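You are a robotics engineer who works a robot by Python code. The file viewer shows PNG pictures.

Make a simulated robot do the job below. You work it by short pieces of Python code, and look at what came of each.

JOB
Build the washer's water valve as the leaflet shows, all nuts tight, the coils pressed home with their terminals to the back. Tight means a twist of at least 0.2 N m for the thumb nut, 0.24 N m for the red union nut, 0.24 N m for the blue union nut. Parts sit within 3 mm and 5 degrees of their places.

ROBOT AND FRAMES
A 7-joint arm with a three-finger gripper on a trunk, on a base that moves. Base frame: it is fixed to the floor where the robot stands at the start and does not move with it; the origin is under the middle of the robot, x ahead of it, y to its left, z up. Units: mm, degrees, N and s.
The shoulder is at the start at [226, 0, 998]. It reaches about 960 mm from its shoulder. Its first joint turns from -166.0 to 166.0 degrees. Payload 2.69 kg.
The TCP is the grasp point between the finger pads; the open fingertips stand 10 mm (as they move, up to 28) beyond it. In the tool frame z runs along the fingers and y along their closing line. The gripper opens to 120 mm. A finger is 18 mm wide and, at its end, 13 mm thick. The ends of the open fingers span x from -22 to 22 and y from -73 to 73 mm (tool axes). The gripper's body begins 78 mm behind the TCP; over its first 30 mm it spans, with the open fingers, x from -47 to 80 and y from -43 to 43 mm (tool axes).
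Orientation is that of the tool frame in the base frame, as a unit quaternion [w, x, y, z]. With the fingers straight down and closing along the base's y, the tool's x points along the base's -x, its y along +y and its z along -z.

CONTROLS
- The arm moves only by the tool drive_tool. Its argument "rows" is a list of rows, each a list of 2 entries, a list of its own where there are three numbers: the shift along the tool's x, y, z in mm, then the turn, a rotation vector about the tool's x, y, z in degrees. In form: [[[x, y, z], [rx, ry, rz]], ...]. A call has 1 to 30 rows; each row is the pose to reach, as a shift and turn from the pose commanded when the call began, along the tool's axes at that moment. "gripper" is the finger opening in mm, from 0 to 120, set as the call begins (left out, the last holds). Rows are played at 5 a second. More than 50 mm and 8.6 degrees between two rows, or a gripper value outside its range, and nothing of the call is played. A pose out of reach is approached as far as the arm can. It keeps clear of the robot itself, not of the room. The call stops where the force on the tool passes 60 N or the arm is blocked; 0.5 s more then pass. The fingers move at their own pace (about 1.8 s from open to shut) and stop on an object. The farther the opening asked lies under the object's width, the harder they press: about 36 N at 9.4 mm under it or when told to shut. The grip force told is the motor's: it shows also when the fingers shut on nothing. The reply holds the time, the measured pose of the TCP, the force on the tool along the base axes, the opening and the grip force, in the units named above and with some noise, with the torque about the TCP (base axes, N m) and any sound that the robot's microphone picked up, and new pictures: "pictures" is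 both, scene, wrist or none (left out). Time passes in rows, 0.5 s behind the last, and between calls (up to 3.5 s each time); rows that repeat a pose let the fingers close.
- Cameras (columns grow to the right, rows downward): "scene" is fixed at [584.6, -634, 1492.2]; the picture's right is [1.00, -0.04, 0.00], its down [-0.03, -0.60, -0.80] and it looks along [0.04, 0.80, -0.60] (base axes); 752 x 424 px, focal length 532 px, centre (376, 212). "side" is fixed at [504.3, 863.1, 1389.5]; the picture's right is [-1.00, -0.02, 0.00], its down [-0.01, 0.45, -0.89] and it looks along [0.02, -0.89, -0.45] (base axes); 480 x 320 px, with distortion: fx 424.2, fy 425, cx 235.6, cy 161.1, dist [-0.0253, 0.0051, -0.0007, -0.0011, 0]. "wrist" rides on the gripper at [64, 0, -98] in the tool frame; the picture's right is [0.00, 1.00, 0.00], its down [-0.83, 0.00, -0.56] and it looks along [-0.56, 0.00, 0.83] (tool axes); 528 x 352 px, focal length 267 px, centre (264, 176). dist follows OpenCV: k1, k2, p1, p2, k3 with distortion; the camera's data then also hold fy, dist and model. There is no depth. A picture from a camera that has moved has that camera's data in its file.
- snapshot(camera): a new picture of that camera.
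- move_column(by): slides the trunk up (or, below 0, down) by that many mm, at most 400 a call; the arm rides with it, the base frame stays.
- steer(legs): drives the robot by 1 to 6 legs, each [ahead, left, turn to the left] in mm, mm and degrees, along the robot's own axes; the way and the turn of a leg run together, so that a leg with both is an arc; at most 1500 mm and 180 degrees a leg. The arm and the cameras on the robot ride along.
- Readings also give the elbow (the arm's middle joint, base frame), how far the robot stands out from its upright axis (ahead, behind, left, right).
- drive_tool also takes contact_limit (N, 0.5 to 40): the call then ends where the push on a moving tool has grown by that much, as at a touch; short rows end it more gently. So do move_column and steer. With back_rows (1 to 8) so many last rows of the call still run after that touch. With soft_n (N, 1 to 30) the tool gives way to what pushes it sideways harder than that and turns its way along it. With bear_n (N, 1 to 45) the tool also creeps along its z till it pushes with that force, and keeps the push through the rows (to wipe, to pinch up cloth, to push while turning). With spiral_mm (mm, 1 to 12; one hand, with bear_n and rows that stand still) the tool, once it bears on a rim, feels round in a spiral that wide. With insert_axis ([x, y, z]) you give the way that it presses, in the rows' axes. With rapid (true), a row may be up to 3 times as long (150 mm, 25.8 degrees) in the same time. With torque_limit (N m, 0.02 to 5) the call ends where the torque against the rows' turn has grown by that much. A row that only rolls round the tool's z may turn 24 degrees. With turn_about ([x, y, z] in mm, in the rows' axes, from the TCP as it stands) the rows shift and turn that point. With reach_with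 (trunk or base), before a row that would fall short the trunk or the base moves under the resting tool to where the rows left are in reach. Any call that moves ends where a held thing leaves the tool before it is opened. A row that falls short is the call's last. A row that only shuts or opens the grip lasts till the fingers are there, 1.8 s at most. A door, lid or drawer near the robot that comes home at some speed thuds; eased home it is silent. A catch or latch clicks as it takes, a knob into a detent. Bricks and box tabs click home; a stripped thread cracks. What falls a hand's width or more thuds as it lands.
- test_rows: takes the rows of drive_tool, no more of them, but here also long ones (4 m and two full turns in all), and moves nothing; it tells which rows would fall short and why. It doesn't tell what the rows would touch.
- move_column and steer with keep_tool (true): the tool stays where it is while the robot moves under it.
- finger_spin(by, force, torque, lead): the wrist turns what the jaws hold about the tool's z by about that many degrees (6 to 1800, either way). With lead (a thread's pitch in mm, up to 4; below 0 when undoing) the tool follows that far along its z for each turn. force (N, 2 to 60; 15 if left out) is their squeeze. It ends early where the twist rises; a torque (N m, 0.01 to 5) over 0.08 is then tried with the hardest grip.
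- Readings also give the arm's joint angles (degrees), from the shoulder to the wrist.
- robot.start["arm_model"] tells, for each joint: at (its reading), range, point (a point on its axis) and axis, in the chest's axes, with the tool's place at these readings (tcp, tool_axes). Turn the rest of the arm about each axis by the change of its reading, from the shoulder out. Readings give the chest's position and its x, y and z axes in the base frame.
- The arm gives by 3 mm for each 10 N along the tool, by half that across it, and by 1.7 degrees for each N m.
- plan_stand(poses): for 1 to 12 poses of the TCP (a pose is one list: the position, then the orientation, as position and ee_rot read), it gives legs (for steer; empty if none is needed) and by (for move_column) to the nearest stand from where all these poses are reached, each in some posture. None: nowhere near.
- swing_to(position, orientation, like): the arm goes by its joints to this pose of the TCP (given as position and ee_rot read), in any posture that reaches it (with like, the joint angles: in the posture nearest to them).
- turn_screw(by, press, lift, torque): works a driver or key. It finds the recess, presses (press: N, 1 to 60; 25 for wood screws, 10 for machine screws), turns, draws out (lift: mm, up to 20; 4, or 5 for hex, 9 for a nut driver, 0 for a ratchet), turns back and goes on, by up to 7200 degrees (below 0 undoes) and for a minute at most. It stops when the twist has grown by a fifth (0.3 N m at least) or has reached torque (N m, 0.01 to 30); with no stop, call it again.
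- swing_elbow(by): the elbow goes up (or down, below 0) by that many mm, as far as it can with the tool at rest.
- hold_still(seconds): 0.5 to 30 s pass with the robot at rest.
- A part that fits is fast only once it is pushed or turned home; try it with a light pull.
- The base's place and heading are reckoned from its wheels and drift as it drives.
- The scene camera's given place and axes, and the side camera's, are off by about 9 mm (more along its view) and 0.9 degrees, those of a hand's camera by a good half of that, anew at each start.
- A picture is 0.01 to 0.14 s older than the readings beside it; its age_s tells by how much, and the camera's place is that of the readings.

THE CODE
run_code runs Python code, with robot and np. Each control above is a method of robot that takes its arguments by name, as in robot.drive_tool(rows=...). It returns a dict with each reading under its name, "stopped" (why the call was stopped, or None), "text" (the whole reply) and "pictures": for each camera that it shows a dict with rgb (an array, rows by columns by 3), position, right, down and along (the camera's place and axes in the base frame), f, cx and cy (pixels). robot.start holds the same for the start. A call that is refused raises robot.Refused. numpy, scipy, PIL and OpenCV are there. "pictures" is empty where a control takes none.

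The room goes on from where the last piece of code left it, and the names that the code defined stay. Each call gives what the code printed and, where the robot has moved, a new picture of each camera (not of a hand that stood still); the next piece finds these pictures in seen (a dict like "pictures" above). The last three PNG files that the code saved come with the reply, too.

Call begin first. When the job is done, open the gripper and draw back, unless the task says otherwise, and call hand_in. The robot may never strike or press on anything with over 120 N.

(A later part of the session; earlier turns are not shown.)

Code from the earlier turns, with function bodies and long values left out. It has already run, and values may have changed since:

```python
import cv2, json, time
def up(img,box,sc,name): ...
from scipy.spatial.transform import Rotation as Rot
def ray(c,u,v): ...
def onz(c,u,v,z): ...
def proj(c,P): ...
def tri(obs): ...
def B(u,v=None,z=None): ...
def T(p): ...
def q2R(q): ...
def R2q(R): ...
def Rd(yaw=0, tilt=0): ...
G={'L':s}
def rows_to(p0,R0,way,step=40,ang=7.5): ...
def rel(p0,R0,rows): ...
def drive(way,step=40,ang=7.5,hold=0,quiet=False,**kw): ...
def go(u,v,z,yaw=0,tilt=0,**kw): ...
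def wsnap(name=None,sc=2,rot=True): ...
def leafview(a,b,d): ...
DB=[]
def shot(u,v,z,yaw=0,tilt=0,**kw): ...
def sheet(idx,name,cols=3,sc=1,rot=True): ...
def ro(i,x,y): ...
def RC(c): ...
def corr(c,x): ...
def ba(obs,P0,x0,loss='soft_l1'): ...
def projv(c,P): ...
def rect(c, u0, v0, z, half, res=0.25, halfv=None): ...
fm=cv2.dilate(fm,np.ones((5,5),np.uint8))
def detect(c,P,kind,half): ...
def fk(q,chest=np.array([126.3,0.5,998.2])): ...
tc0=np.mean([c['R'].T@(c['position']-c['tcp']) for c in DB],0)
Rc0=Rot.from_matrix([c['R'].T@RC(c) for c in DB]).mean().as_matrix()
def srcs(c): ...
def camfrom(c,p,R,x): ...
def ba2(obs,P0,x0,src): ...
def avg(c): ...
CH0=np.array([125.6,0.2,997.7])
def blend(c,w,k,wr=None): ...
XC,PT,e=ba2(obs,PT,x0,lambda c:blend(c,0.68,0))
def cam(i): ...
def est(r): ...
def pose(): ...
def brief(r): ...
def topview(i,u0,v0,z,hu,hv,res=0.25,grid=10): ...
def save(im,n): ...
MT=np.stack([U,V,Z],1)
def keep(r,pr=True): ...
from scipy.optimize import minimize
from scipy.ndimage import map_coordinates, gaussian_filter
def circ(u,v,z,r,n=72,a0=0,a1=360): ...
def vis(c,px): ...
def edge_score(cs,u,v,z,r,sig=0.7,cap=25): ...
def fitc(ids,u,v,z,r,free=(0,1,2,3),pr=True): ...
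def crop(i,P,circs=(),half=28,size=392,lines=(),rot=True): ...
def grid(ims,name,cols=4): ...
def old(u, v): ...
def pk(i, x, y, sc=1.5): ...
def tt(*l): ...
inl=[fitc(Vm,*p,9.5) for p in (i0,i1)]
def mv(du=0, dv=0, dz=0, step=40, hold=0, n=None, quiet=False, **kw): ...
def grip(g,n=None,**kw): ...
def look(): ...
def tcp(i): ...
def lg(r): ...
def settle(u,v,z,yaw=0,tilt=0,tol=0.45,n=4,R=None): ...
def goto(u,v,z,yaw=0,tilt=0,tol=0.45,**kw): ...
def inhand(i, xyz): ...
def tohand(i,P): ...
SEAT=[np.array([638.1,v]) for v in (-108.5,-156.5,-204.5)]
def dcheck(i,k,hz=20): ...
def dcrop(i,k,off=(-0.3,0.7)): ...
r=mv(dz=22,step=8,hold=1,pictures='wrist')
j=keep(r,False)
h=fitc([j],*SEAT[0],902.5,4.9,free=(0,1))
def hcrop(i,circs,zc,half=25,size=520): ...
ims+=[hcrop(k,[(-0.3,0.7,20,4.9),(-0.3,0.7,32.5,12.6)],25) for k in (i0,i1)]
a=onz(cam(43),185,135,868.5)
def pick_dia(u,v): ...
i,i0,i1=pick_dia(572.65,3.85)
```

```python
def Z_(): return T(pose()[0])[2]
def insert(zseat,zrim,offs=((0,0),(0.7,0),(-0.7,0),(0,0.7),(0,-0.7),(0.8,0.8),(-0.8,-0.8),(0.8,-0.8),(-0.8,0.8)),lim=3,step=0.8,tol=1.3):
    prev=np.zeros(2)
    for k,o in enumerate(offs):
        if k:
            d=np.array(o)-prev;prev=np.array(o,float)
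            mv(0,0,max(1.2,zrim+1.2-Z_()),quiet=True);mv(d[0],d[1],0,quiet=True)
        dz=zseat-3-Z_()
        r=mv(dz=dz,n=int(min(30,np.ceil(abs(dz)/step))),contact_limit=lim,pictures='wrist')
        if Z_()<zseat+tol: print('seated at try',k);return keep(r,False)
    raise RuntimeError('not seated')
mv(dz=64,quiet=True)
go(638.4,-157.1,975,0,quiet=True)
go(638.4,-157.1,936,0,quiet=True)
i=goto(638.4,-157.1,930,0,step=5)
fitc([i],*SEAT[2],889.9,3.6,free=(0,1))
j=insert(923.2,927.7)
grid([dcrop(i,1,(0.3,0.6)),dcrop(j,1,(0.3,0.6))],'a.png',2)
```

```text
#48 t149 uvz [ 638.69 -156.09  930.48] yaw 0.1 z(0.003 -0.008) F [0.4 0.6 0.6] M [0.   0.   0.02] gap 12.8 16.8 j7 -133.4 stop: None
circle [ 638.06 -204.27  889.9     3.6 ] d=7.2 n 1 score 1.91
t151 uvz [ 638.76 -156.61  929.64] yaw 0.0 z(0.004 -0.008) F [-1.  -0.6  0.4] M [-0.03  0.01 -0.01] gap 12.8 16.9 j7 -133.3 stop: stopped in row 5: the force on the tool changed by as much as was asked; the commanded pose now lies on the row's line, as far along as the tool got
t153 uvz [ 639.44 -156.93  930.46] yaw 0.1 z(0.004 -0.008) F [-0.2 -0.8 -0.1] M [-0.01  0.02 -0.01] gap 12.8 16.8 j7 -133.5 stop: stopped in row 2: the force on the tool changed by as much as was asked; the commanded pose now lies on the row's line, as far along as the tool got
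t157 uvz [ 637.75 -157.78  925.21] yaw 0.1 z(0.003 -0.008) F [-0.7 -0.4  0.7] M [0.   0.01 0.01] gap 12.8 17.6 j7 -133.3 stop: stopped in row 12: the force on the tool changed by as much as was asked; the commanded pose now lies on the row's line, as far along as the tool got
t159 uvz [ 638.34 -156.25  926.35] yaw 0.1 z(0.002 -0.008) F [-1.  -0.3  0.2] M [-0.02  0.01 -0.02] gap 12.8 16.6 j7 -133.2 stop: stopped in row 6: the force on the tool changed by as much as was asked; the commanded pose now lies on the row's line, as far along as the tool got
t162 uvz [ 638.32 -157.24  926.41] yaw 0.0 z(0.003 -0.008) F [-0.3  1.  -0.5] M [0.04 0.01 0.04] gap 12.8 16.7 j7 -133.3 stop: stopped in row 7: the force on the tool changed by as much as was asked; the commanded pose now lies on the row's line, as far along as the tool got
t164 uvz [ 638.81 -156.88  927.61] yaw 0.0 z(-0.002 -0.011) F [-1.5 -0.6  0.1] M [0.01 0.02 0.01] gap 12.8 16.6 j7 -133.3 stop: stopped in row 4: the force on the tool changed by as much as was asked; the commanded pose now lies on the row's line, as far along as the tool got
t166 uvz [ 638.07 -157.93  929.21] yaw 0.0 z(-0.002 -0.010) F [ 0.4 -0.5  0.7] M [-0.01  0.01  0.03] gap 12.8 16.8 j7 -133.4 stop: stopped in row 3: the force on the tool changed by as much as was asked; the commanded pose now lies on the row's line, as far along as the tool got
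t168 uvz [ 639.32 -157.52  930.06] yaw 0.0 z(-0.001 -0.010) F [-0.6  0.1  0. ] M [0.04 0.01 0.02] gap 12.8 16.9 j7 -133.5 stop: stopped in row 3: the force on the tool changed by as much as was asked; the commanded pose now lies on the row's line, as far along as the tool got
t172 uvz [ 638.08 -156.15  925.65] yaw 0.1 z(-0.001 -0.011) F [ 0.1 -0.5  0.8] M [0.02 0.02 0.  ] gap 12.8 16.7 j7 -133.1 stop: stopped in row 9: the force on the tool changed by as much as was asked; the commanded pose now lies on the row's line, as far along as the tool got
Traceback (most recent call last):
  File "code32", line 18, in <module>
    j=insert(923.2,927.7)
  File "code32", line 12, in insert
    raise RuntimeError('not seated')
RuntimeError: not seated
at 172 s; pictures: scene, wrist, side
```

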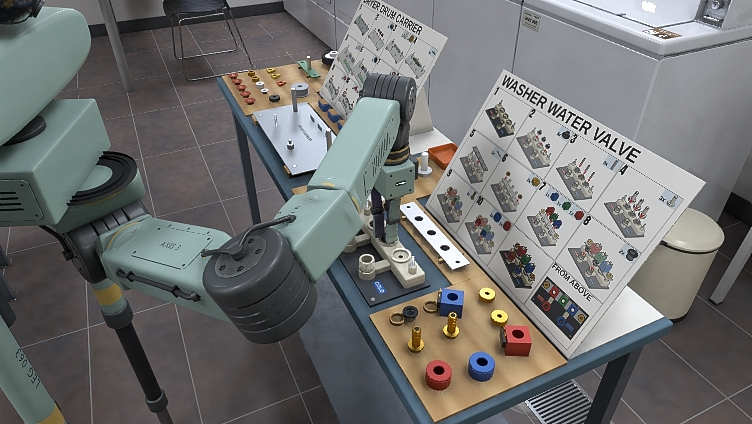

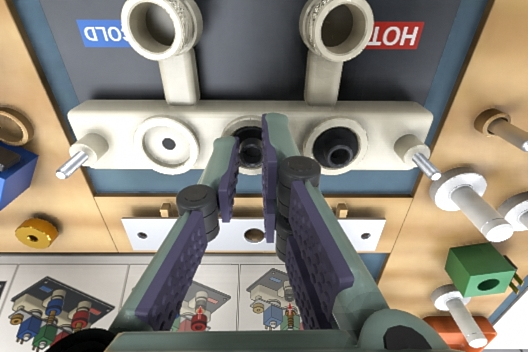

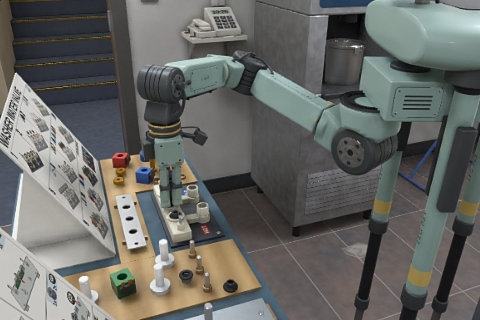

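```python
j=look()
print(G['L']['text'])
fitc([j],*SEAT[2],889.9,3.6,free=(0,1));fitc([j],*SEAT[2],894.7,13.5,free=(0,1));fitc([j],*SEAT[0],902.5,4.9,free=(0,1))
grid([dcrop(48,1,(0.3,0.6)),dcrop(j,1,(0.3,0.6))],'a.png',2)
grid([hcrop(k,[(-0.3,0.7,20,4.9),(-0.3,0.7,32.5,12.6)],25) for k in (47,48,j)],'b.png',3)
```

```text
#49 t172 uvz [ 638.08 -156.15  925.66] yaw 0.1 z(-0.001 -0.011) F [0.2 0.8 0.7] M [ 0.01 -0.01  0.01] gap 12.8 17.2 j7 -133.1 stop: None
clock: 172.0
position: [651.0, 88.2, 925.0]
ee_rot: [0.0, -0.188, 0.982, -0.006]
contact_force: [-0.1, 0.8, 0.7]
mean force: [-0.02, 0.11, 0.18]
moment: [0.01, -0.01, 0.01]
finger_gap: 12.8
grip_force: 17.2
joint angles: [46.3, 104.6, -74.7, 111.4, -71.0, 98.9, -133.1]
elbow: [488.6, -227.6, 1093.6]
joints allow a turn about the tool's z of: [310.0, -40.0]
trunk travel left (down, up): [-574.0, 39.0]
robot x, y, heading: [0.6, -0.2, 0.0]
stands out: [701.0, 306.0, 306.0, 306.0]
chest position: [126.8, 0.4, 997.0]
chest axes: [[1.0, 0.0, 0.0], [0.0, 1.0, 0.0], [0.0, 0.0, 1.0]]
circle [ 638.46 -204.59  889.9     3.6 ] d=7.2 n 1 score 1.90
circle [ 638.4  -204.47  894.7    13.5 ] d=27.0 n 1 score 1.06
circle [ 639.29 -107.51  902.5     4.9 ] d=9.8 n 1 score 1.02
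at 172 s; pictures: scene, wrist, side, a.png, b.png
```

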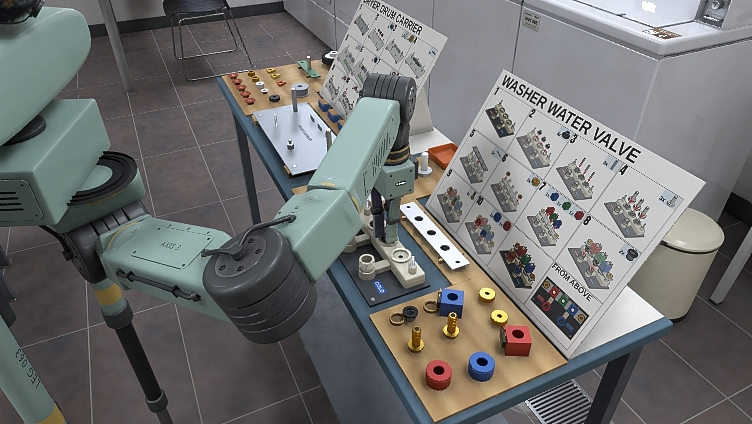

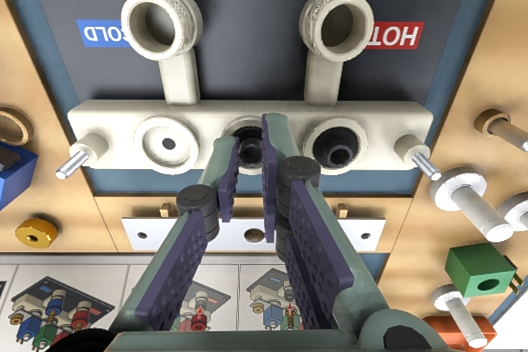

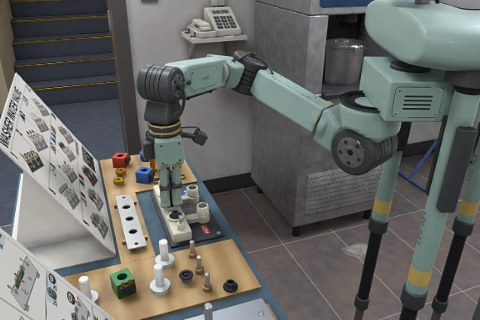

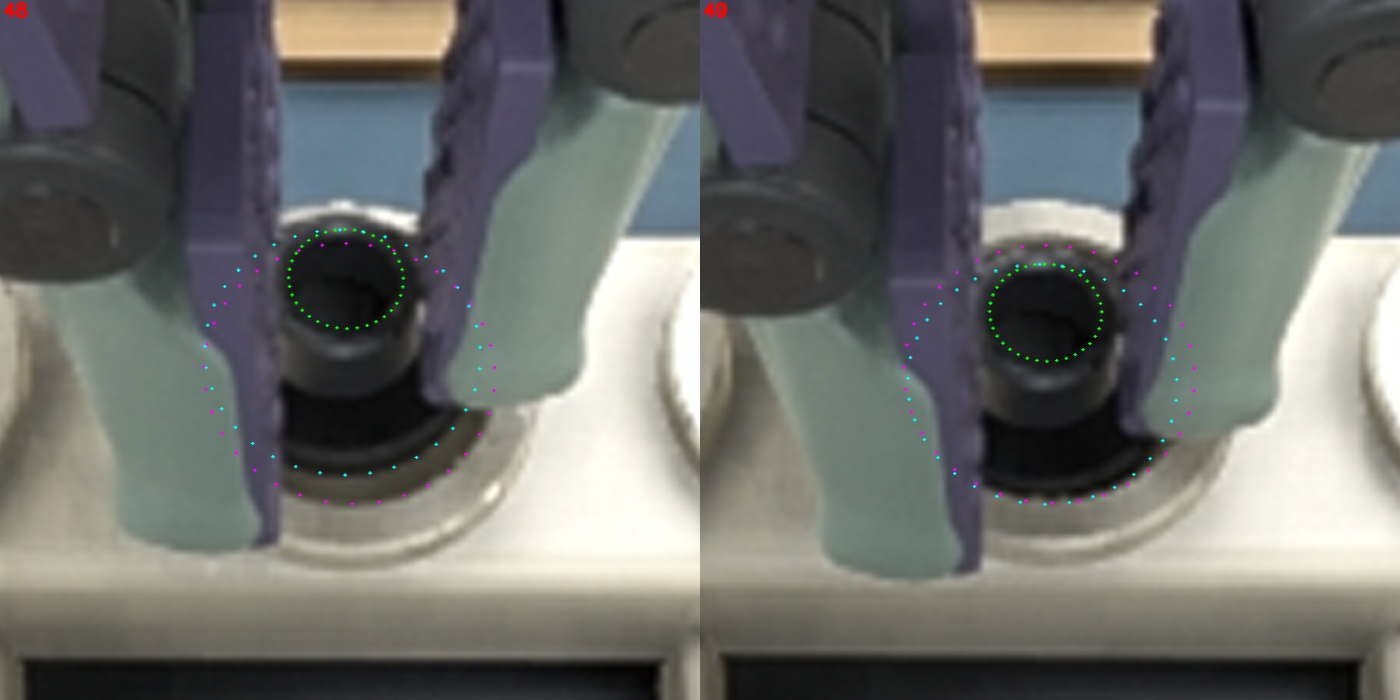

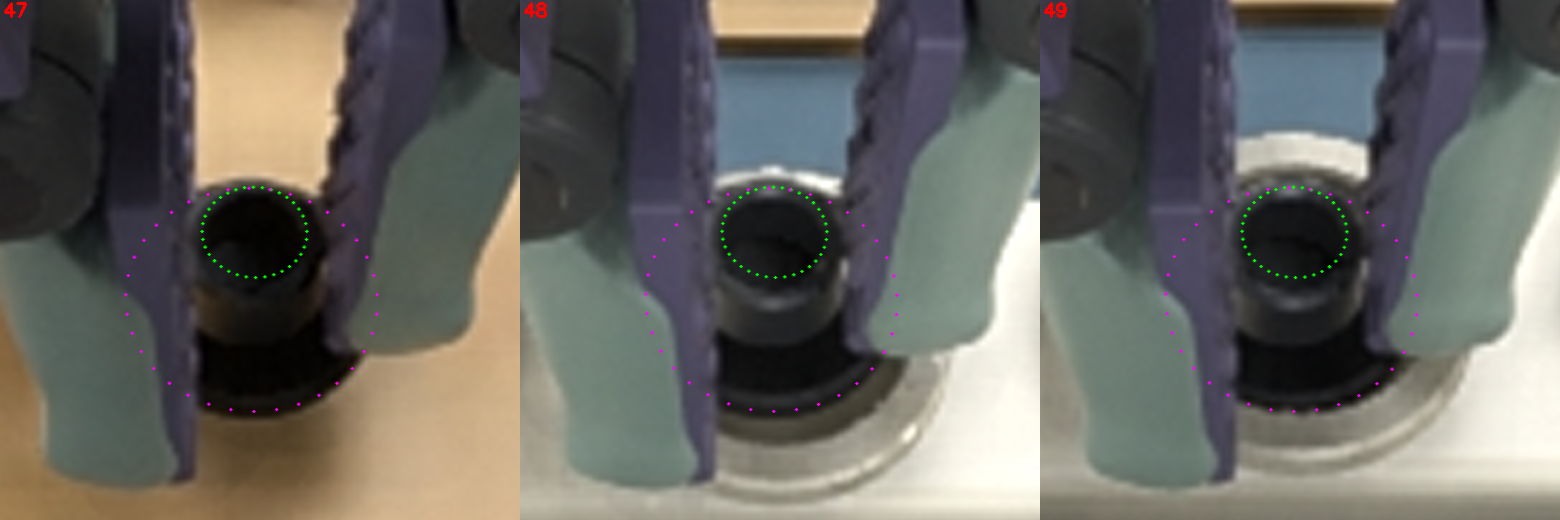

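```python
r=mv(dz=-5,n=10,contact_limit=6,pictures='wrist');print(r['position'],r['chest position'],r['trunk travel left (down, up)'])
grip(22,3)
r=mv(dz=22,step=8,hold=1,pictures='wrist');j=keep(r,False)
h=fitc([j],*SEAT[1],902.5,4.9,free=(0,1));fitc([j],*SEAT[2],889.9,3.6,free=(0,1));fitc([j],*SEAT[0],902.5,4.9,free=(0,1))
grid([crop(j,[*SEAT[1],898],[h,(*SEAT[1],894.7,13.5)],28,520)],'a.png',1)
```

```text
t174 uvz [ 638.02 -156.06  925.38] yaw 0.1 z(-0.002 -0.010) F [0.1 0.2 0.7] M [ 0.03 -0.   -0.02] gap 12.8 16.7 j7 -133.1 stop: stopped in row 8: the force on the tool changed by as much as was asked; the commanded pose now lies on the row's line, as far along as the tool got
[650.9, 88.2, 924.9] [126.8, 0.4, 997.0] [-574.0, 39.0]
t175 uvz [ 637.92 -155.87  925.59] yaw 0.1 z(-0.002 -0.010) F [ 0.9  0.4 -0.4] M [-0.01  0.    0.03] gap 22.0 0.2 j7 -133.1 stop: None
t176 uvz [ 638.29 -156.39  947.17] yaw 0.1 z(-0.000 -0.010) F [-0.8  0.3  0.1] M [ 0.03 -0.03 -0.01] gap 22.0 0.1 j7 -133.6 stop: None
circle [ 639.1  -155.77  902.5     4.9 ] d=9.8 n 1 score 0.95
circle [ 638.88 -204.79  889.9     3.6 ] d=7.2 n 1 score 1.91
circle [ 639.57 -107.64  902.5     4.9 ] d=9.8 n 1 score 1.03
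at 176 s; pictures: scene, wrist, side, a.png
```

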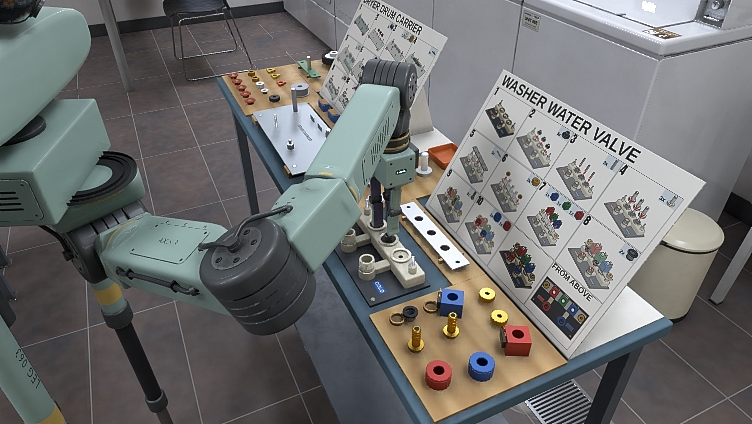

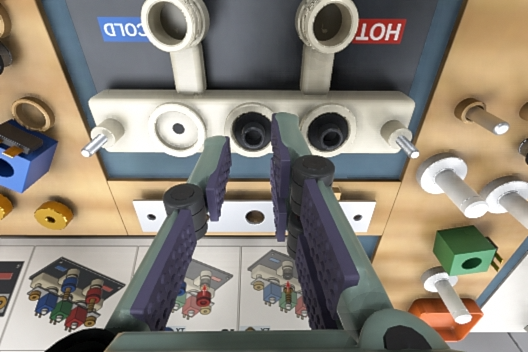

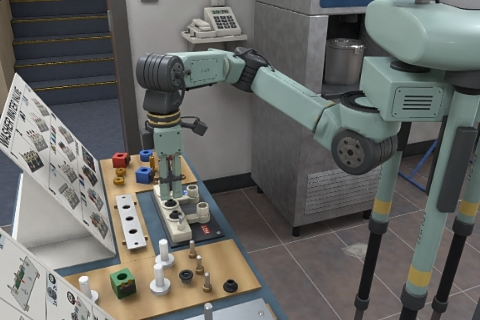

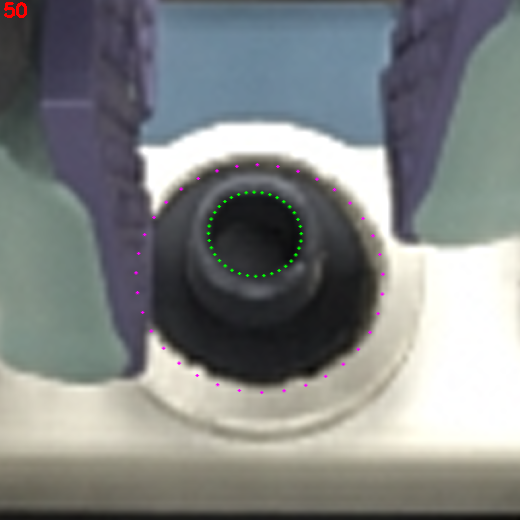

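```python
def handmask(gap,held=()):
    c=camfrom({'f':267.1,'cx':264.,'cy':176.},np.zeros(3),np.eye(3),XC);m=np.zeros((352,528),np.uint8)
    def hull(pts):
        cv2.fillConvexPoly(m,cv2.convexHull(projv(c,np.array(pts,float)).round().astype(np.int32)),1)
    h=gap/2;dz=0 if gap<70 else -(gap-70)/50*16
    for sg,xs in((1,(-23,23)),(-1,(-10,10))):
        hull([(x,sg*y,z+dz) for x in xs for y in (h-1,h+16) for z in (-20,29)])
        hull([(x,sg*y,z+dz) for x in xs for y,z in ((h+1,-8),(h+25,-8),(h+25,-30))]+[(x,sg*y,-78) for x in xs for y in (14,50)])
    for (x,y,z0,z1,r) in held:
        a=np.linspace(0,6.28,24);hull([(x+r*np.cos(t),y+r*np.sin(t),z) for t in a for z in (z0,z1)])
    m[325:]=1
    return cv2.dilate(m,np.ones((7,7),np.uint8))
def cpts(u,v,z,r,n=36):
    a=np.linspace(0,2*np.pi,n,endpoint=False)
    return np.stack([u+r*np.cos(a),v+r*np.sin(a),np.full(n,z)],1),np.stack([-np.sin(a),np.cos(a),0*a],1)
def lpts(a,b,sp=2.5):
    a=np.array(a,float);b=np.array(b,float);n=max(3,int(np.linalg.norm(b-a)/sp));t=(np.arange(n)+.5)/n
    return a+t[:,None]*(b-a),np.tile((b-a)/np.linalg.norm(b-a),(n,1))
def cat(l): return np.vstack([a for a,b in l]),np.vstack([b for a,b in l])
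def rpts(u,v,z,hu,hv,sp=2,ang=0):
    c_,s_=np.cos(np.radians(ang)),np.sin(np.radians(ang))
    q=[(u+c_*a-s_*b,v+s_*a+c_*b,z) for a,b in((hu,hv),(hu,-hv),(-hu,-hv),(-hu,hv))]
    return cat([lpts(q[k],q[(k+1)%4],sp) for k in range(4)])
GC={}
def gimg(c,sig):
    k=(id(c['rgb']),sig)
    if k not in GC:
        if len(GC)>120: GC.clear()
        GC[k]=gaussian_filter(c['rgb'].astype(np.float32),(sig,sig,0))
    return GC[k]
def escore(c,P,Tn,sig,ok=None,cap=25,per=False):
    g=gimg(c,sig);Pb=P@MT.T;p=projv(c,Pb);t=projv(c,Pb+0.3*Tn@MT.T)-p;nn=np.stack([t[:,1],-t[:,0]],1);nn/=np.linalg.norm(nn,axis=1)[:,None]+1e-9
    a=(p+nn*.6).T[::-1];b=(p-nn*.6).T[::-1]
    d=np.sqrt(sum((map_coordinates(g[...,k],a,order=1,mode='nearest')-map_coordinates(g[...,k],b,order=1,mode='nearest'))**2 for k in range(3)))
    sc=np.log1p(d/cap)*(1 if ok is None else ok)
    return sc if per else sc.sum()
def okpts(c,P,held=()):
    Pb=P@MT.T;px=projv(c,Pb);ok=(px[:,0]>4)&(px[:,0]<523)&(px[:,1]>4)&(px[:,1]<347)&((Pb-c['position'])@c['along']>40)
    ii=np.clip(px.round().astype(int),0,[527,351]);m=fm if c['gap']>115 else handmask(c['gap'],held)
    return ok&(m[ii[:,1],ii[:,0]]==0)
def fitm(ids,fun,x0,step=0.6,sigs=(1.3,0.7),pr=True,held=(),mask=True):
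    x=np.array(x0,float);cs=[cam(i) for i in ids];n0=len(fun(x)[0])
    oks=[okpts(c,fun(x)[0],held) if mask else np.ones(n0,bool) for c in cs]
    for sig in sigs:
        def f(y):
            P,Tn=fun(y)
            return -sum(escore(c,P,Tn,sig,ok) for c,ok in zip(cs,oks) if ok.any())/max(1,sum(o.sum() for o in oks))
        o=minimize(f,x,method='Nelder-Mead',options=dict(initial_simplex=np.vstack([x,x+np.eye(len(x))*step]),xatol=0.02,fatol=1e-4));x=o.x
    if pr: print('fit',x,'score %.2f'%-o.fun,'pts',sum(o_.sum() for o_ in oks))
    return x
def lpn(a,b,n):
    a=np.array(a,float);b=np.array(b,float);t=(np.arange(n)+.5)/n
    return a+t[:,None]*(b-a),np.tile((b-a)/np.linalg.norm(b-a),(n,1))
def rpn(u,v,z,hu,hv,ang=0,n=10):
    c_,s_=np.cos(np.radians(ang)),np.sin(np.radians(ang))
    q=[(u+c_*a-s_*b,v+s_*a+c_*b,z) for a,b in((hu,hv),(hu,-hv),(-hu,-hv),(-hu,hv))]
    return cat([lpn(q[k],q[(k+1)%4],n) for k in range(4)])
A=list(range(31))
hot=fitm(A,lambda x:rpn(*x),[584.1,-79.4,866.5,7,16]);cold=fitm(A,lambda x:rpn(*x),[584.1,-233.6,866.5,7,16])
save(np.vstack([topview(6,620,-160,866.5,85,150,0.2),]),'a.png')
save(topview(20,630,-370,866.5,100,120,0.2),'b.png')
save(topview(4,650,40,866.5,120,100,0.2),'c.png')
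```

```text
fit [584.22 -78.32 865.83   4.36  11.79] score 1.23 pts 947
fit [ 584.05 -233.92  866.41    6.48   14.49] score 0.83 pts 861
at 176 s; pictures: a.png, b.png, c.png
```

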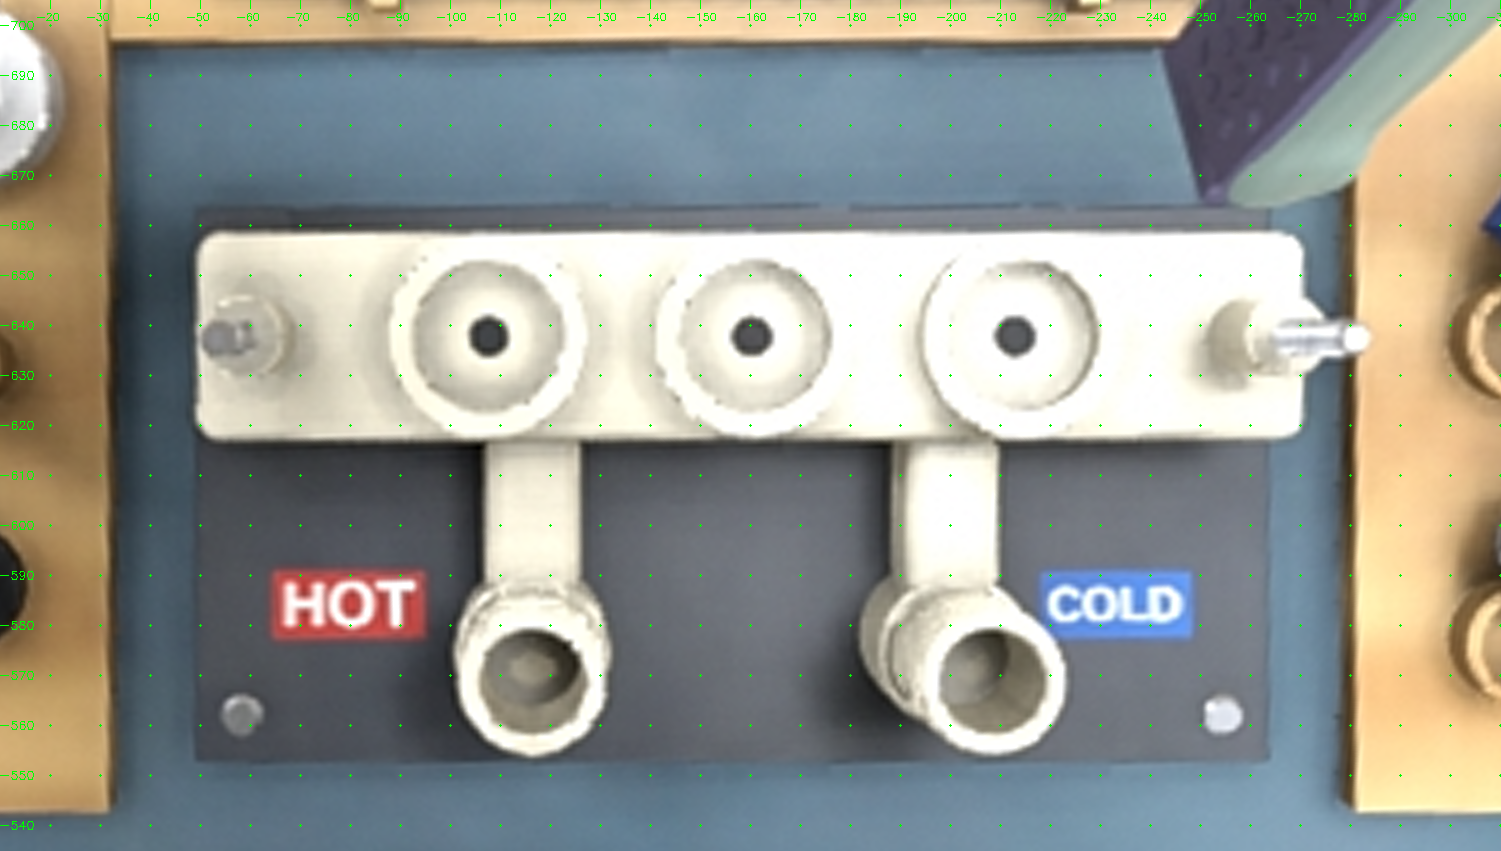

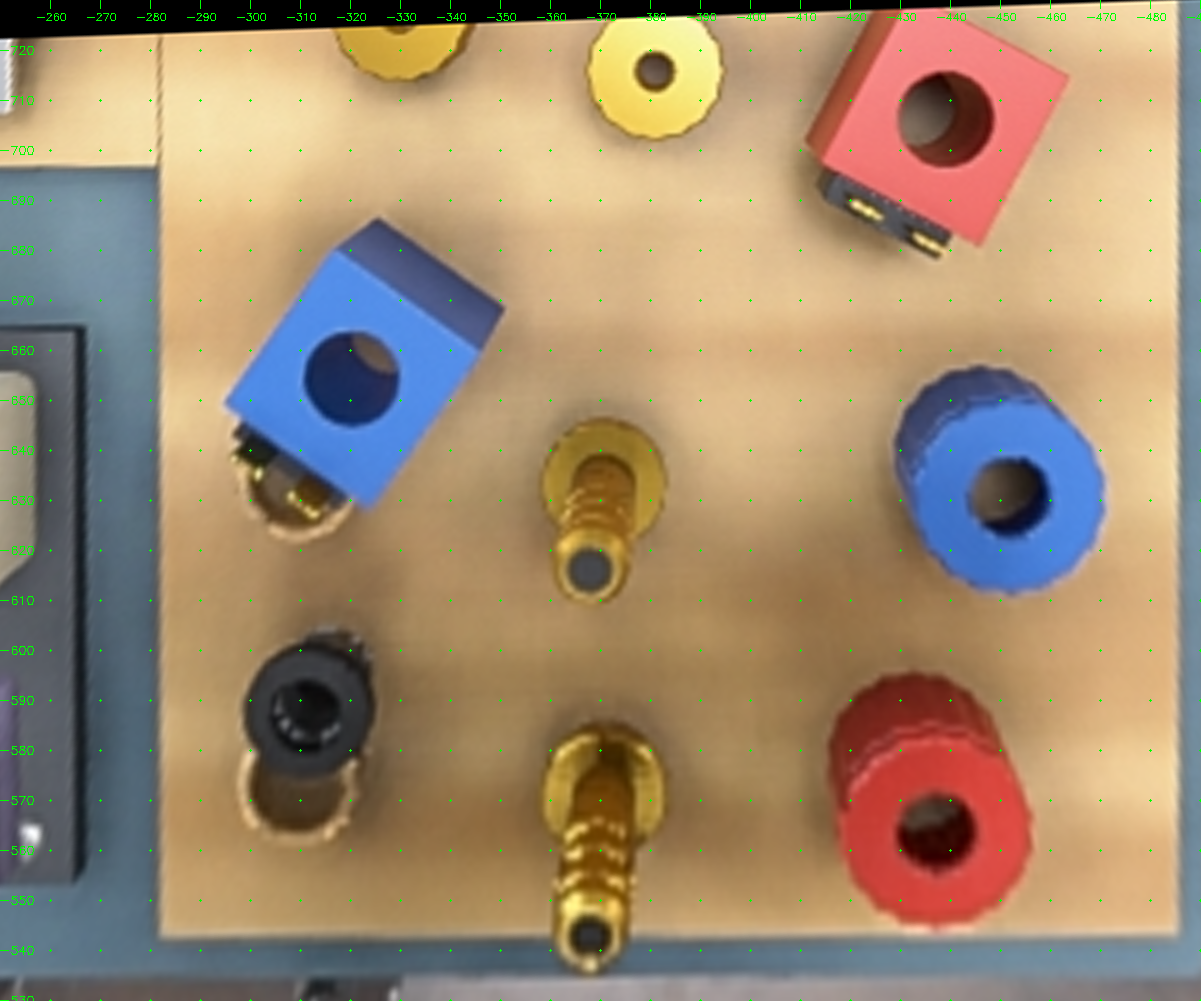

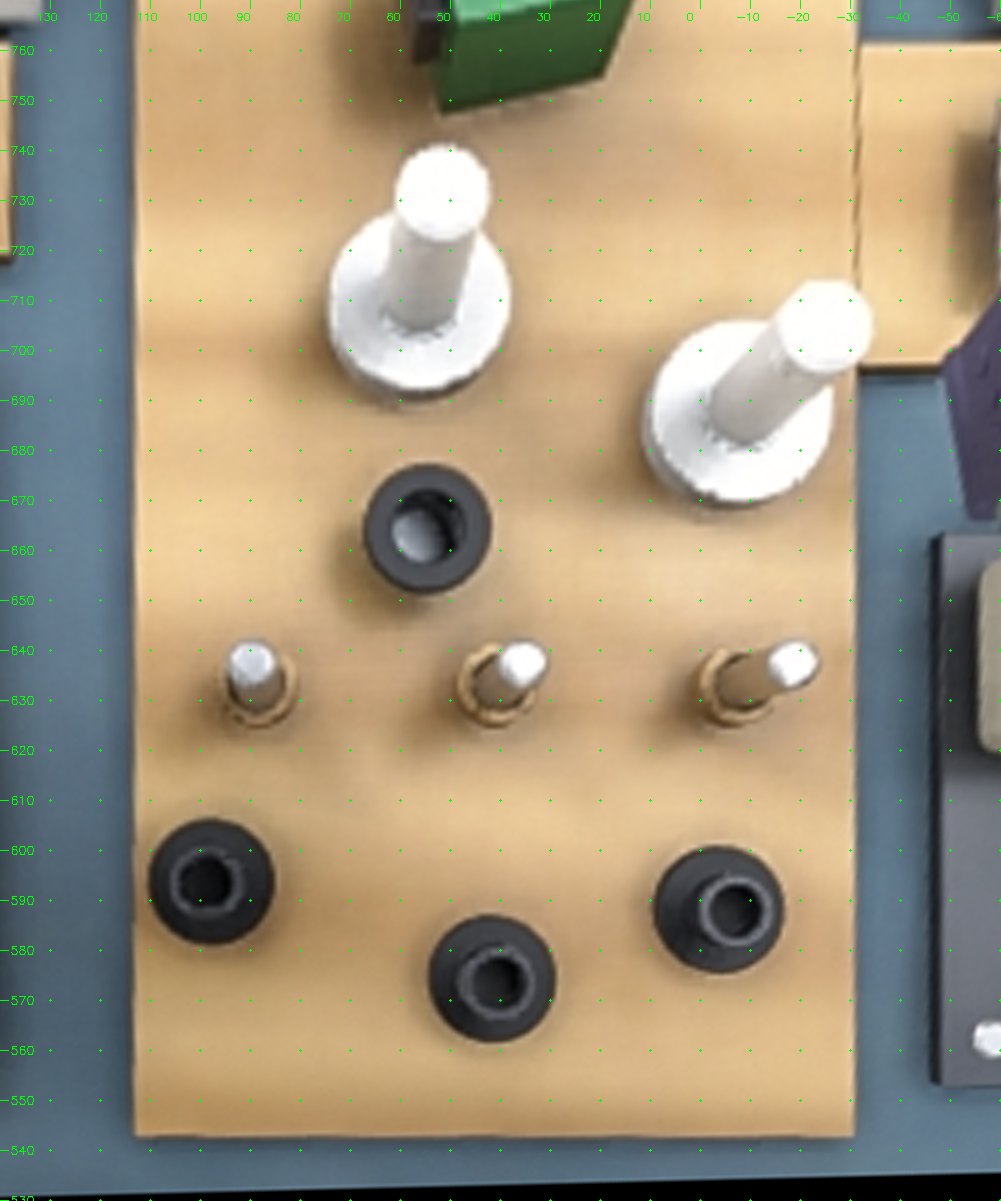

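```python
hot=fitm(A,lambda x:rpn(*x),[584.1,-79.4,866.5,6.5,15],sigs=(0.7,),step=0.3)
cold=fitm(A,lambda x:rpn(*x),[584.1,-233.6,866.5,6.5,15],sigs=(0.7,),step=0.3)
def matL(x): return cat([lpn((x[0],x[1],x[3]),(x[0],x[2],x[3]),40),lpn((x[0],x[1],x[3]),(690,x[1],x[3]),40),lpn((x[0],x[2],x[3]),(840,x[2],x[3]),60)])
mL=fitm(A,matL,[542.7,-31.5,113,866.5])
def matR(x): return cat([lpn((x[0],x[1],x[3]),(x[0],x[2],x[3]),50),lpn((x[0],x[1],x[3]),(690,x[1],x[3]),40),lpn((x[0],x[2],x[3]),(755,x[2],x[3]),50)])
mR=fitm(A,matR,[542.7,-281.5,-485.5,866.5])
def matM(x): return cat([lpn((x[0],-35,x[2]),(x[0],-278,x[2]),60),lpn((x[1],-35,x[2]),(x[1],-480,x[2]),80)])
mM=fitm(A,matM,[696.7,762,866.5])
sc0=fitm(A,lambda x:cpts(*x),[562,-58.5,868,4]);sc1=fitm(A,lambda x:cpts(*x),[562,-254.5,868,4])
rg0=fitm(A,lambda x:cpts(*x),[575,-309.5,872,9.5]);rg1=fitm(A,lambda x:cpts(*x),[637,-309.5,872,9.5])
LM={'hot':rpn(*hot),'cold':rpn(*cold),'matL':matL(mL),'matR':matR(mR),'matM':matM(mM),'sc0':cpts(*sc0,16),'sc1':cpts(*sc1,16),
    'in0':cpts(*inl[0],48),'in1':cpts(*inl[1],48),'dot2':cpts(638,-204.45,889.9,3.6,24)}
for k,(v,r_) in enumerate([(-66.5,3.4),(-108.45,8.1),(-156.45,8.1),(-204.45,8.1),(-246.5,3.4)]): LM['ph%d'%k]=cpts(726.95,v,877.7,r_,24)
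def localize(i,held=(),pr=True,apply=True):
    d=DB[i]
    if 'pose0' not in d: d['pose0']=d['pose'] if 'pose' in d else blend(d,0.68,0)
    p0,R0=d['pose0'];c0=camfrom(d,p0,R0,XC)
    P,Tn=cat(list(LM.values()));ok=okpts(c0,P,held);P=P[ok];Tn=Tn[ok]
    def mk(y): return p0+B(y[:3]),Rot.from_rotvec(np.radians(y[3:]*0.1)).as_matrix()@R0
    def f(y,sig): return -escore(camfrom(d,*mk(y),XC),P,Tn,sig)+0.5*(y[0]**2+y[1]**2+0.3*y[2]**2)+3*(y[3:]**2).sum()
    y=np.zeros(6)
    y[:3]=minimize(lambda t:f(np.r_[t,0,0,0],1.3),y[:3],method='Nelder-Mead',options=dict(initial_simplex=np.vstack([np.zeros(3),np.eye(3)*.7]),xatol=.03,fatol=.01)).x
    o=minimize(lambda t:f(t,0.7),y,method='Nelder-Mead',options=dict(initial_simplex=np.vstack([y,y+np.eye(6)*.3]),xatol=.02,fatol=.01));y=o.x
    if apply: d['pose']=mk(y)
    if pr: print('loc #%d'%i,'shift',y[:3],'rot',y[3:]*.1,'pts',len(P),'score %.2f'%(-o.fun/len(P)),'->',T(mk(y)[0]),'chest',(d['chest']-CH0).round(1),'tcp-',T(d['tcp']-mk(y)[0]).round(1))
    return y
t=time.time()
for i in list(range(0,51)): localize(i,apply=False)
print(time.time()-t)
```

```text
score 1.08 pts 948
fit [ 584.04 -233.92  866.42    6.48   14.48] score 0.83 pts 863
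fit [542.05 -31.24 113.52 865.29] score 1.20 pts 2034
fit [ 541.98 -281.69 -486.49  865.55] score 1.29 pts 1702
fit [697.   761.64 865.99] score 1.52 pts 2267
fit [562.21 -58.36 866.54   3.63] score 1.32 pts 799
fit [ 562.08 -254.49  866.7     3.62] score 1.26 pts 633
fit [ 576.95 -311.36  872.78    9.33] score 1.10 pts 615
fit [ 637.71 -310.43  871.73   10.8 ] score 0.99 pts 682
loc #0 shift [ 0.14  0.12 -0.25] rot [-0.    0.01  0.  ] pts 473 score 1.49 -> [ 627.48 -244.   1000.97] chest [-1.3  0.4 -0.7] tcp- [-0.4 -0.4 -0.6]
loc #1 shift [-0.03 -0.19 -0.47] rot [-0.02 -0.01  0.04] pts 520 score 1.60 -> [ 625.47 -172.34 1000.05] chest [-1.3  0.2 -0.7] tcp- [-0.   0.3  0.5]
loc #2 shift [-0.25 -0.06 -0.11] rot [-0.01  0.01  0.01] pts 487 score 1.54 -> [623.09 -85.15 999.11] chest [-1.3  0.5 -0.4] tcp- [1.  0.  1.2]
loc #3 shift [ 0.41 -0.22  0.29] rot [ 0.01  0.01 -0.01] pts 343 score 1.58 -> [ 618.23    6.98 1000.56] chest [-1.3  0.2 -0.3] tcp- [-1.2  0.1  0.3]
loc #4 shift [-0.33  0.24  0.27] rot [-0.    0.01  0.02] pts 245 score 1.40 -> [ 640.7    76.74 1006.72] chest [-1.3  0.2 -0.3] tcp- [ 0.3 -0.  -0.6]
loc #5 shift [ 0.17 -0.   -0.04] rot [ 0.    0.01 -0.02] pts 492 score 1.50 -> [ 638.51  -33.97 1009.72] chest [-1.2  0.3 -0.6] tcp- [ 1.1 -1.7 -0.2]
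loc #6 shift [-0.07 -0.07 -0.03] rot [-0.01  0.01 -0.02] pts 608 score 1.54 -> [ 662.71 -120.44 1008.97] chest [-1.3  0.3 -0.3] tcp- [0.4 0.1 0. ]
loc #7 shift [ 0.   -0.    0.45] rot [-0.01  0.02 -0.03] pts 539 score 1.58 -> [ 666.35 -220.09 1010.42] chest [1.1 1.  0.4] tcp- [ 0.3 -0.5 -0.9]
loc #8 shift [0.13 0.33 0.46] rot [-0.01  0.   -0.02] pts 417 score 1.50 -> [ 666.97 -311.54 1010.6 ] chest [1.2 0.9 0.1] tcp- [-0.2 -0.2 -0.3]
loc #9 shift [0.21 0.12 0.1 ] rot [-0.  0. -0.] pts 235 score 1.51 -> [ 631.08 -382.24 1000.41] chest [-0.2  0.   0.2] tcp- [-0.4  0.  -0.8]
loc #10 shift [-0.31 -0.13 -0.58] rot [ 0.01  0.01 -0.03] pts 264 score 1.61 -> [ 648.41 -310.67 1001.05] chest [ 0.1  0.8 -1.5] tcp- [-0.2  0.2  0.1]
loc #11 shift [-0.04  0.09 -1.02] rot [0.02 0.01 0.  ] pts 266 score 1.45 -> [ 648.32 -283.82  989.57] chest [ 0.1  0.8 -1.4] tcp- [-0.  -0.8  0. ]
loc #12 shift [ 0.08 -0.41  0.28] rot [-0.01 -0.    0.01] pts 509 score 1.53 -> [ 643.7  -162.55  999.68] chest [ 0.2 -0.3  0.2] tcp- [0.1 0.3 0.2]
loc #13 shift [ 0.24 -0.02 -0.19] rot [-0.02  0.02  0.01] pts 593 score 1.50 -> [622.19 -63.55 999.17] chest [ 0.2 -0.3 -0.2] tcp- [-0.2 -0.4 -0.6]
loc #14 shift [-0.08  0.01  0.  ] rot [-0.04  0.02  0.02] pts 649 score 1.46 -> [ 619.73   56.76 1000.97] chest [ 0.5 -1.4 -0.1] tcp- [ 0.3  0.6 -0.3]
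loc #15 shift [0.52 0.07 0.41] rot [-0.01  0.   -0.01] pts 486 score 1.41 -> [ 638.89   -3.82 1000.85] chest [ 0.4 -1.3  0.3] tcp- [-0.4 -0.8 -0.9]
loc #16 shift [-0.04  0.39  0.18] rot [-0.01 -0.    0.01] pts 334 score 1.33 -> [ 661.58   -1.75 1000.57] chest [0.4 0.4 0.1] tcp- [-0.3 -0.4 -0.7]
loc #17 shift [ 0.18 -0.07  0.8 ] rot [-0.02 -0.    0.02] pts 373 score 1.43 -> [ 653.89 -102.94 1000.85] chest [0.4 0.9 1.9] tcp- [-0.5  0.2  0.1]
loc #18 shift [ 0.38 -0.34  1.01] rot [-0.01  0.    0.  ] pts 377 score 1.47 -> [ 655.04 -182.2   999.96] chest [0.4 0.9 1.9] tcp- [-1.2  0.8  0.9]
loc #19 shift [ 0.11 -0.43  0.95] rot [ 0.   -0.    0.01] pts 373 score 1.42 -> [ 659.04 -273.1  1001.57] chest [0.4 0.8 1.9] tcp- [0.1 1.  0.6]
loc #20 shift [ 0.41 -0.24  0.41] rot [-0.01 -0.   -0.01] pts 211 score 1.37 -> [ 658.88 -383.33  997.27] chest [-0.3 -1.1 -0.3] tcp- [-1.  -1.6 -0.6]
loc #21 shift [ 0.21 -0.23 -0.21] rot [-0.04 -0.04  0.05] pts 586 score 1.50 -> [ 639.47 -283.16 1000.5 ] chest [-0.3 -1.2 -0.4] tcp- [0.2 0.4 0.8]
loc #22 shift [0.37 0.49 0.74] rot [-0.03 -0.01  0.05] pts 634 score 1.50 -> [ 637.01 -232.76  997.9 ] chest [ 0.7 -0.2  1. ] tcp- [-0.5 -0.3 -0.1]
loc #23 shift [-0.08  0.22  0.12] rot [-0.    0.01  0.02] pts 372 score 1.48 -> [ 622.88 -113.55 1000.95] chest [ 0.6 -0.4  0.6] tcp- [ 0.4 -0.4 -0.6]
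loc #24 shift [ 0.01 -0.5  -0.8 ] rot [-0.01  0.    0.01] pts 210 score 1.30 -> [621.04 -12.5  998.5 ] chest [ 0.8 -0.9 -1.3] tcp- [-0.1  0.5  0.4]
loc #25 shift [ 0.12  0.56 -0.83] rot [-0.02  0.03  0.02] pts 493 score 1.40 -> [600.67  40.54 959.67] chest [ 1.4 -0.1 -2.2] tcp- [ 0.1 -1.5 -0.6]
loc #26 shift [-0.18 -0.17  0.86] rot [-0.02 -0.08  0.07] pts 439 score 1.54 -> [599.96  39.91 948.79] chest [ 0.6 -0.7  1.7] tcp- [0.5 0.3 0.4]
loc #27 shift [0.07 0.16 0.91] rot [-0.01 -0.03 -0.  ] pts 254 score 1.29 -> [589.45  29.9  951.47] chest [ 0.6 -0.7  1.5] tcp- [ 0.2 -0.7 -0.4]
loc #28 shift [ 0.37 -0.13 -0.99] rot [0.01 0.07 0.01] pts 449 score 1.42 -> [601.98 -99.61 950.46] chest [ 0.2 -1.3 -1.6] tcp- [-0.7  0.6 -0.1]
loc #29 shift [ 0.09  0.19 -0.52] rot [-0.03 -0.02  0.  ] pts 439 score 1.51 -> [ 598.8  -199.73  950.3 ] chest [-0.4 -1.  -1.3] tcp- [ 0.3 -0.3  1. ]
loc #30 shift [ 0.2  -0.04 -0.75] rot [-0.    0.01  0.02] pts 463 score 1.40 -> [ 630.76 -160.55  958.13] chest [-0.4 -1.  -1.3] tcp- [-0.3  0.2  0.8]
loc #31 shift [-0.29  0.18  0.23] rot [-0. -0. -0.] pts 126 score 1.54 -> [735.55 -10.69 906.92] chest [ 1.  -1.1  0.6] tcp- [-0.5 -1.4  0.6]
loc #32 shift [0.21 0.27 0.56] rot [-0.01  0.01 -0.01] pts 214 score 1.39 -> [587.95  -2.85 913.7 ] chest [ 1.1 -1.1  0.6] tcp- [-0.3 -1.1 -0.5]
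loc #33 shift [-0.11  0.08  0.39] rot [-0.02 -0.02  0.03] pts 171 score 1.25 -> [587.5   -0.81 899.8 ] chest [ 1.1 -1.1  0.6] tcp- [ 0.9 -0.6  0.4]
loc #34 shift [-0.46  0.2   0.29] rot [-0.03  0.    0.04] pts 203 score 1.32 -> [588.06  -2.49 910.77] chest [ 1.1 -1.1  0.6] tcp- [ 0.  -0.2 -0.5]
loc #35 shift [ 0.52 -0.02  0.8 ] rot [0.01 0.01 0.02] pts 326 score 1.39 -> [ 638.17 -109.47  933.91] chest [ 0.7 -0.2  1.1] tcp- [-0.8  0.2 -0.7]
loc #36 shift [ 0.53 -0.17  0.39] rot [-0.    0.04  0.  ] pts 325 score 1.36 -> [ 637.1  -108.99  929.63] chest [ 0.8 -0.2  1.1] tcp- [-0.6  0.4  0.1]
loc #37 shift [-0.   -0.57  0.61] rot [-0.04  0.03 -0.03] pts 322 score 1.42 -> [ 636.99 -109.59  928.03] chest [ 0.7 -0.2  1.1] tcp- [ 0.7  0.6 -0. ]
loc #38 shift [-0.37 -0.43  0.95] rot [-0.03  0.03  0.04] pts 299 score 1.35 -> [ 638.15 -109.43  923.96] chest [ 0.7 -0.2  1.1] tcp- [ 0.7  1.2 -0.1]
loc #39 shift [ 0.33 -0.1   0.82] rot [-0.01  0.01 -0.02] pts 354 score 1.41 -> [ 637.99 -109.54  946.27] chest [ 0.7 -0.2  1.1] tcp- [ 0.7 -0.  -0.5]
loc #40 shift [ 0.16 -0.16  0.99] rot [-0.01 -0.03  0.01] pts 162 score 1.24 -> [574.84  42.49 914.24] chest [0.8 0.6 1.6] tcp- [ 0.7 -0.6  0.5]
loc #41 shift [-0.12  0.18  1.  ] rot [-0.01 -0.04  0.01] pts 148 score 1.19 -> [573.88  42.44 900.41] chest [0.7 0.6 1.6] tcp- [ 0.8 -1.1  0.9]
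loc #42 shift [-0.37  0.24  0.73] rot [-0.01 -0.02  0.03] pts 162 score 1.20 -> [574.03  42.54 900.27] chest [0.7 0.6 1.6] tcp- [ 0.8 -1.1  1.1]
loc #43 shift [-0.39 -0.12  1.05] rot [-0.02 -0.03  0.03] pts 175 score 1.22 -> [573.8   42.68 912.27] chest [0.7 0.6 1.6] tcp- [ 0.2  0.3 -0.2]
loc #44 shift [-0.13  0.1   1.11] rot [-0.05 -0.02  0.05] pts 197 score 1.37 -> [572.76   3.94 915.  ] chest [0.7 0.6 1.6] tcp- [ 0.5 -1.2  0.6]
loc #45 shift [0.12 0.07 1.12] rot [-0.04 -0.02  0.03] pts 172 score 1.28 -> [572.76   3.7  900.81] chest [0.7 0.6 1.6] tcp- [0.2 0.7 0.3]
loc #46 shift [0.11 0.06 1.14] rot [-0.04 -0.02  0.02] pts 177 score 1.30 -> [572.74   3.7  900.86] chest [0.7 0.6 1.6] tcp- [0.2 0.7 0.3]
loc #47 shift [0.14 0.69 1.01] rot [-0.02  0.02  0.03] pts 203 score 1.35 -> [573.31   3.46 912.51] chest [0.7 0.6 1.6] tcp- [-0.1 -1.4  0.8]
loc #48 shift [ 0.25 -0.38 -0.1 ] rot [ 0.02  0.02 -0.04] pts 310 score 1.39 -> [ 638.94 -156.48  930.38] chest [ 1.2  0.3 -0.7] tcp- [0.  1.  0.4]
loc #49 shift [ 0.09 -0.32 -0.68] rot [ 0.01  0.01 -0.  ] pts 316 score 1.37 -> [ 638.17 -156.47  924.98] chest [ 1.2  0.2 -0.7] tcp- [-0.1  0.1  0. ]
loc #50 shift [-0.26 -0.13 -0.82] rot [ 0.01  0.04 -0.  ] pts 328 score 1.48 -> [ 638.03 -156.52  946.34] chest [ 1.2  0.2 -0.7] tcp- [0.  0.1 0.5]
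4.795641183853149
at 176 s; pictures: none, as the robot has not moved
```

```python
def est(r):
    if '_est' in r: return r['_est']
    ch=np.array([CH0[0],CH0[1],r['chest position'][2]])
    f=fk(r['joint angles'],ch);p=np.array(r['position'],float);R=q2R(r['ee_rot'])
    if np.linalg.norm(f[0]-p)>4: print('!! FK and TCP differ',f[0]-p); return p,R
    ps=[f[0],p];Rs=[f[1],R];w=[0.72,0.16]
    if 'wrist' in r.get('pictures',{}):
        c=r['pictures']['wrist'];Rb=RC(c)@Rc0.T;ps.append(c['position']-Rb@tc0);Rs.append(Rb);w.append(0.16)
    return np.average(ps,0,w),Rot.from_matrix(Rs).mean(w).as_matrix()
G['held']=()
def keep(r,pr=True,loc=True):
    if '_i' in r:
        if pr: print('#%d'%r['_i'],end=' ');brief(r)
        return r['_i']
    c=dict(r['pictures']['wrist']);c['tcp']=np.array(r['position']);c['R']=q2R(r['ee_rot']);c['q']=np.array(r['joint angles']);c['gap']=r['finger_gap']
    c['chest']=np.array(r['chest position']);c['pose']=est(r)
    DB.append(c);i=len(DB)-1
    if loc:
        y=localize(i,G['held'],pr=False)
        if np.abs(y[:3]).max()>1.2: print('!! large loc shift',y)
        r['_est']=c['pose']
    r['_i']=i
    if pr: print('#%d'%i,end=' ');brief(r)
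    return i
def settle(u,v,z,yaw=0,tilt=0,tol=0.4,n=5,R=None):
    Rt=Rd(yaw,tilt) if R is None else R
    for k in range(n):
        if 'wrist' in G['L'].get('pictures',{}): keep(G['L'],False)
        p,Rn=pose();ea=np.degrees(Rot.from_matrix(Rn.T@Rt).magnitude());e=T(p)-[u,v,z]
        if np.hypot(*e[:2])<tol and abs(e[2])<0.7 and ea<0.3 and 'wrist' in G['L'].get('pictures',{}): break
        r=drive([(B(u,v,z),Rt if ea>0.2 else Rn)],step=5,hold=1,quiet=True,pictures='wrist')
        if r['stopped']: brief(r);raise RuntimeError(r['stopped'])
    return keep(G['L'])
for i in range(51):
    if i>=25 or True: localize(i,pr=False)
mv(dz=30,quiet=True,gripper=26)
go(593.4,97.9,975,0,quiet=True)
def pick_dia(u,v):
    i=goto(u,v,914,0)
    a=fitc([i],u,v,868,13,free=(0,1))
    if np.hypot(a[0]-u,a[1]-v)>1.5: raise RuntimeError('not there')
    i=goto(u,v,900,0,step=5,contact_limit=4)
    r=grip(8,4,pictures='wrist');i0=keep(r)
    assert r['finger_gap']>10
    r=mv(dz=12,step=6,hold=1,pictures='wrist');i1=keep(r,False)
    return i,i0,i1
i,i0,i1=pick_dia(593.4,97.9)
grid([hcrop(k,[(0,0.6,21,4.9),(0,0.6,34,12.7)],25) for k in (i,i0,i1)],'a.png',3)
```

```text
#56 t182 uvz [592.59  97.94 913.75] yaw -0.3 z(-0.002 -0.007) F [-0.3  0.  -0.1] M [ 0.02 -0.01  0.01] gap 25.8 0.0 j7 -99.2 stop: None
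circle [593.48  97.91 868.    13.  ] d=26.0 n 1 score 1.10
#58 t184 uvz [593.22  97.63 899.44] yaw 0.2 z(0.000 0.001) F [0.  0.  0.2] M [ 0.02 -0.01  0.  ] gap 25.8 0.1 j7 -99.3 stop: None
t185 uvz [593.58  97.39 900.69] yaw 0.2 z(0.001 0.001) F [ 0.5 -0.2  1.9] M [-0.03 -0.02  0.02] gap 13.1 14.2 j7 -99.3 stop: None
#59 t185 uvz [593.17  97.75 900.45] yaw 0.2 z(0.001 0.000) F [ 0.5 -0.2  1.9] M [-0.03 -0.02  0.02] gap 13.1 14.2 j7 -99.3 stop: None
t186 uvz [592.87  97.67 912.62] yaw 0.2 z(0.000 0.003) F [ 0.3 -0.6  0.7] M [ 0.01 -0.02  0.  ] gap 13.1 14.2 j7 -99.6 stop: None
at 186 s; pictures: scene, wrist, side, a.png
```

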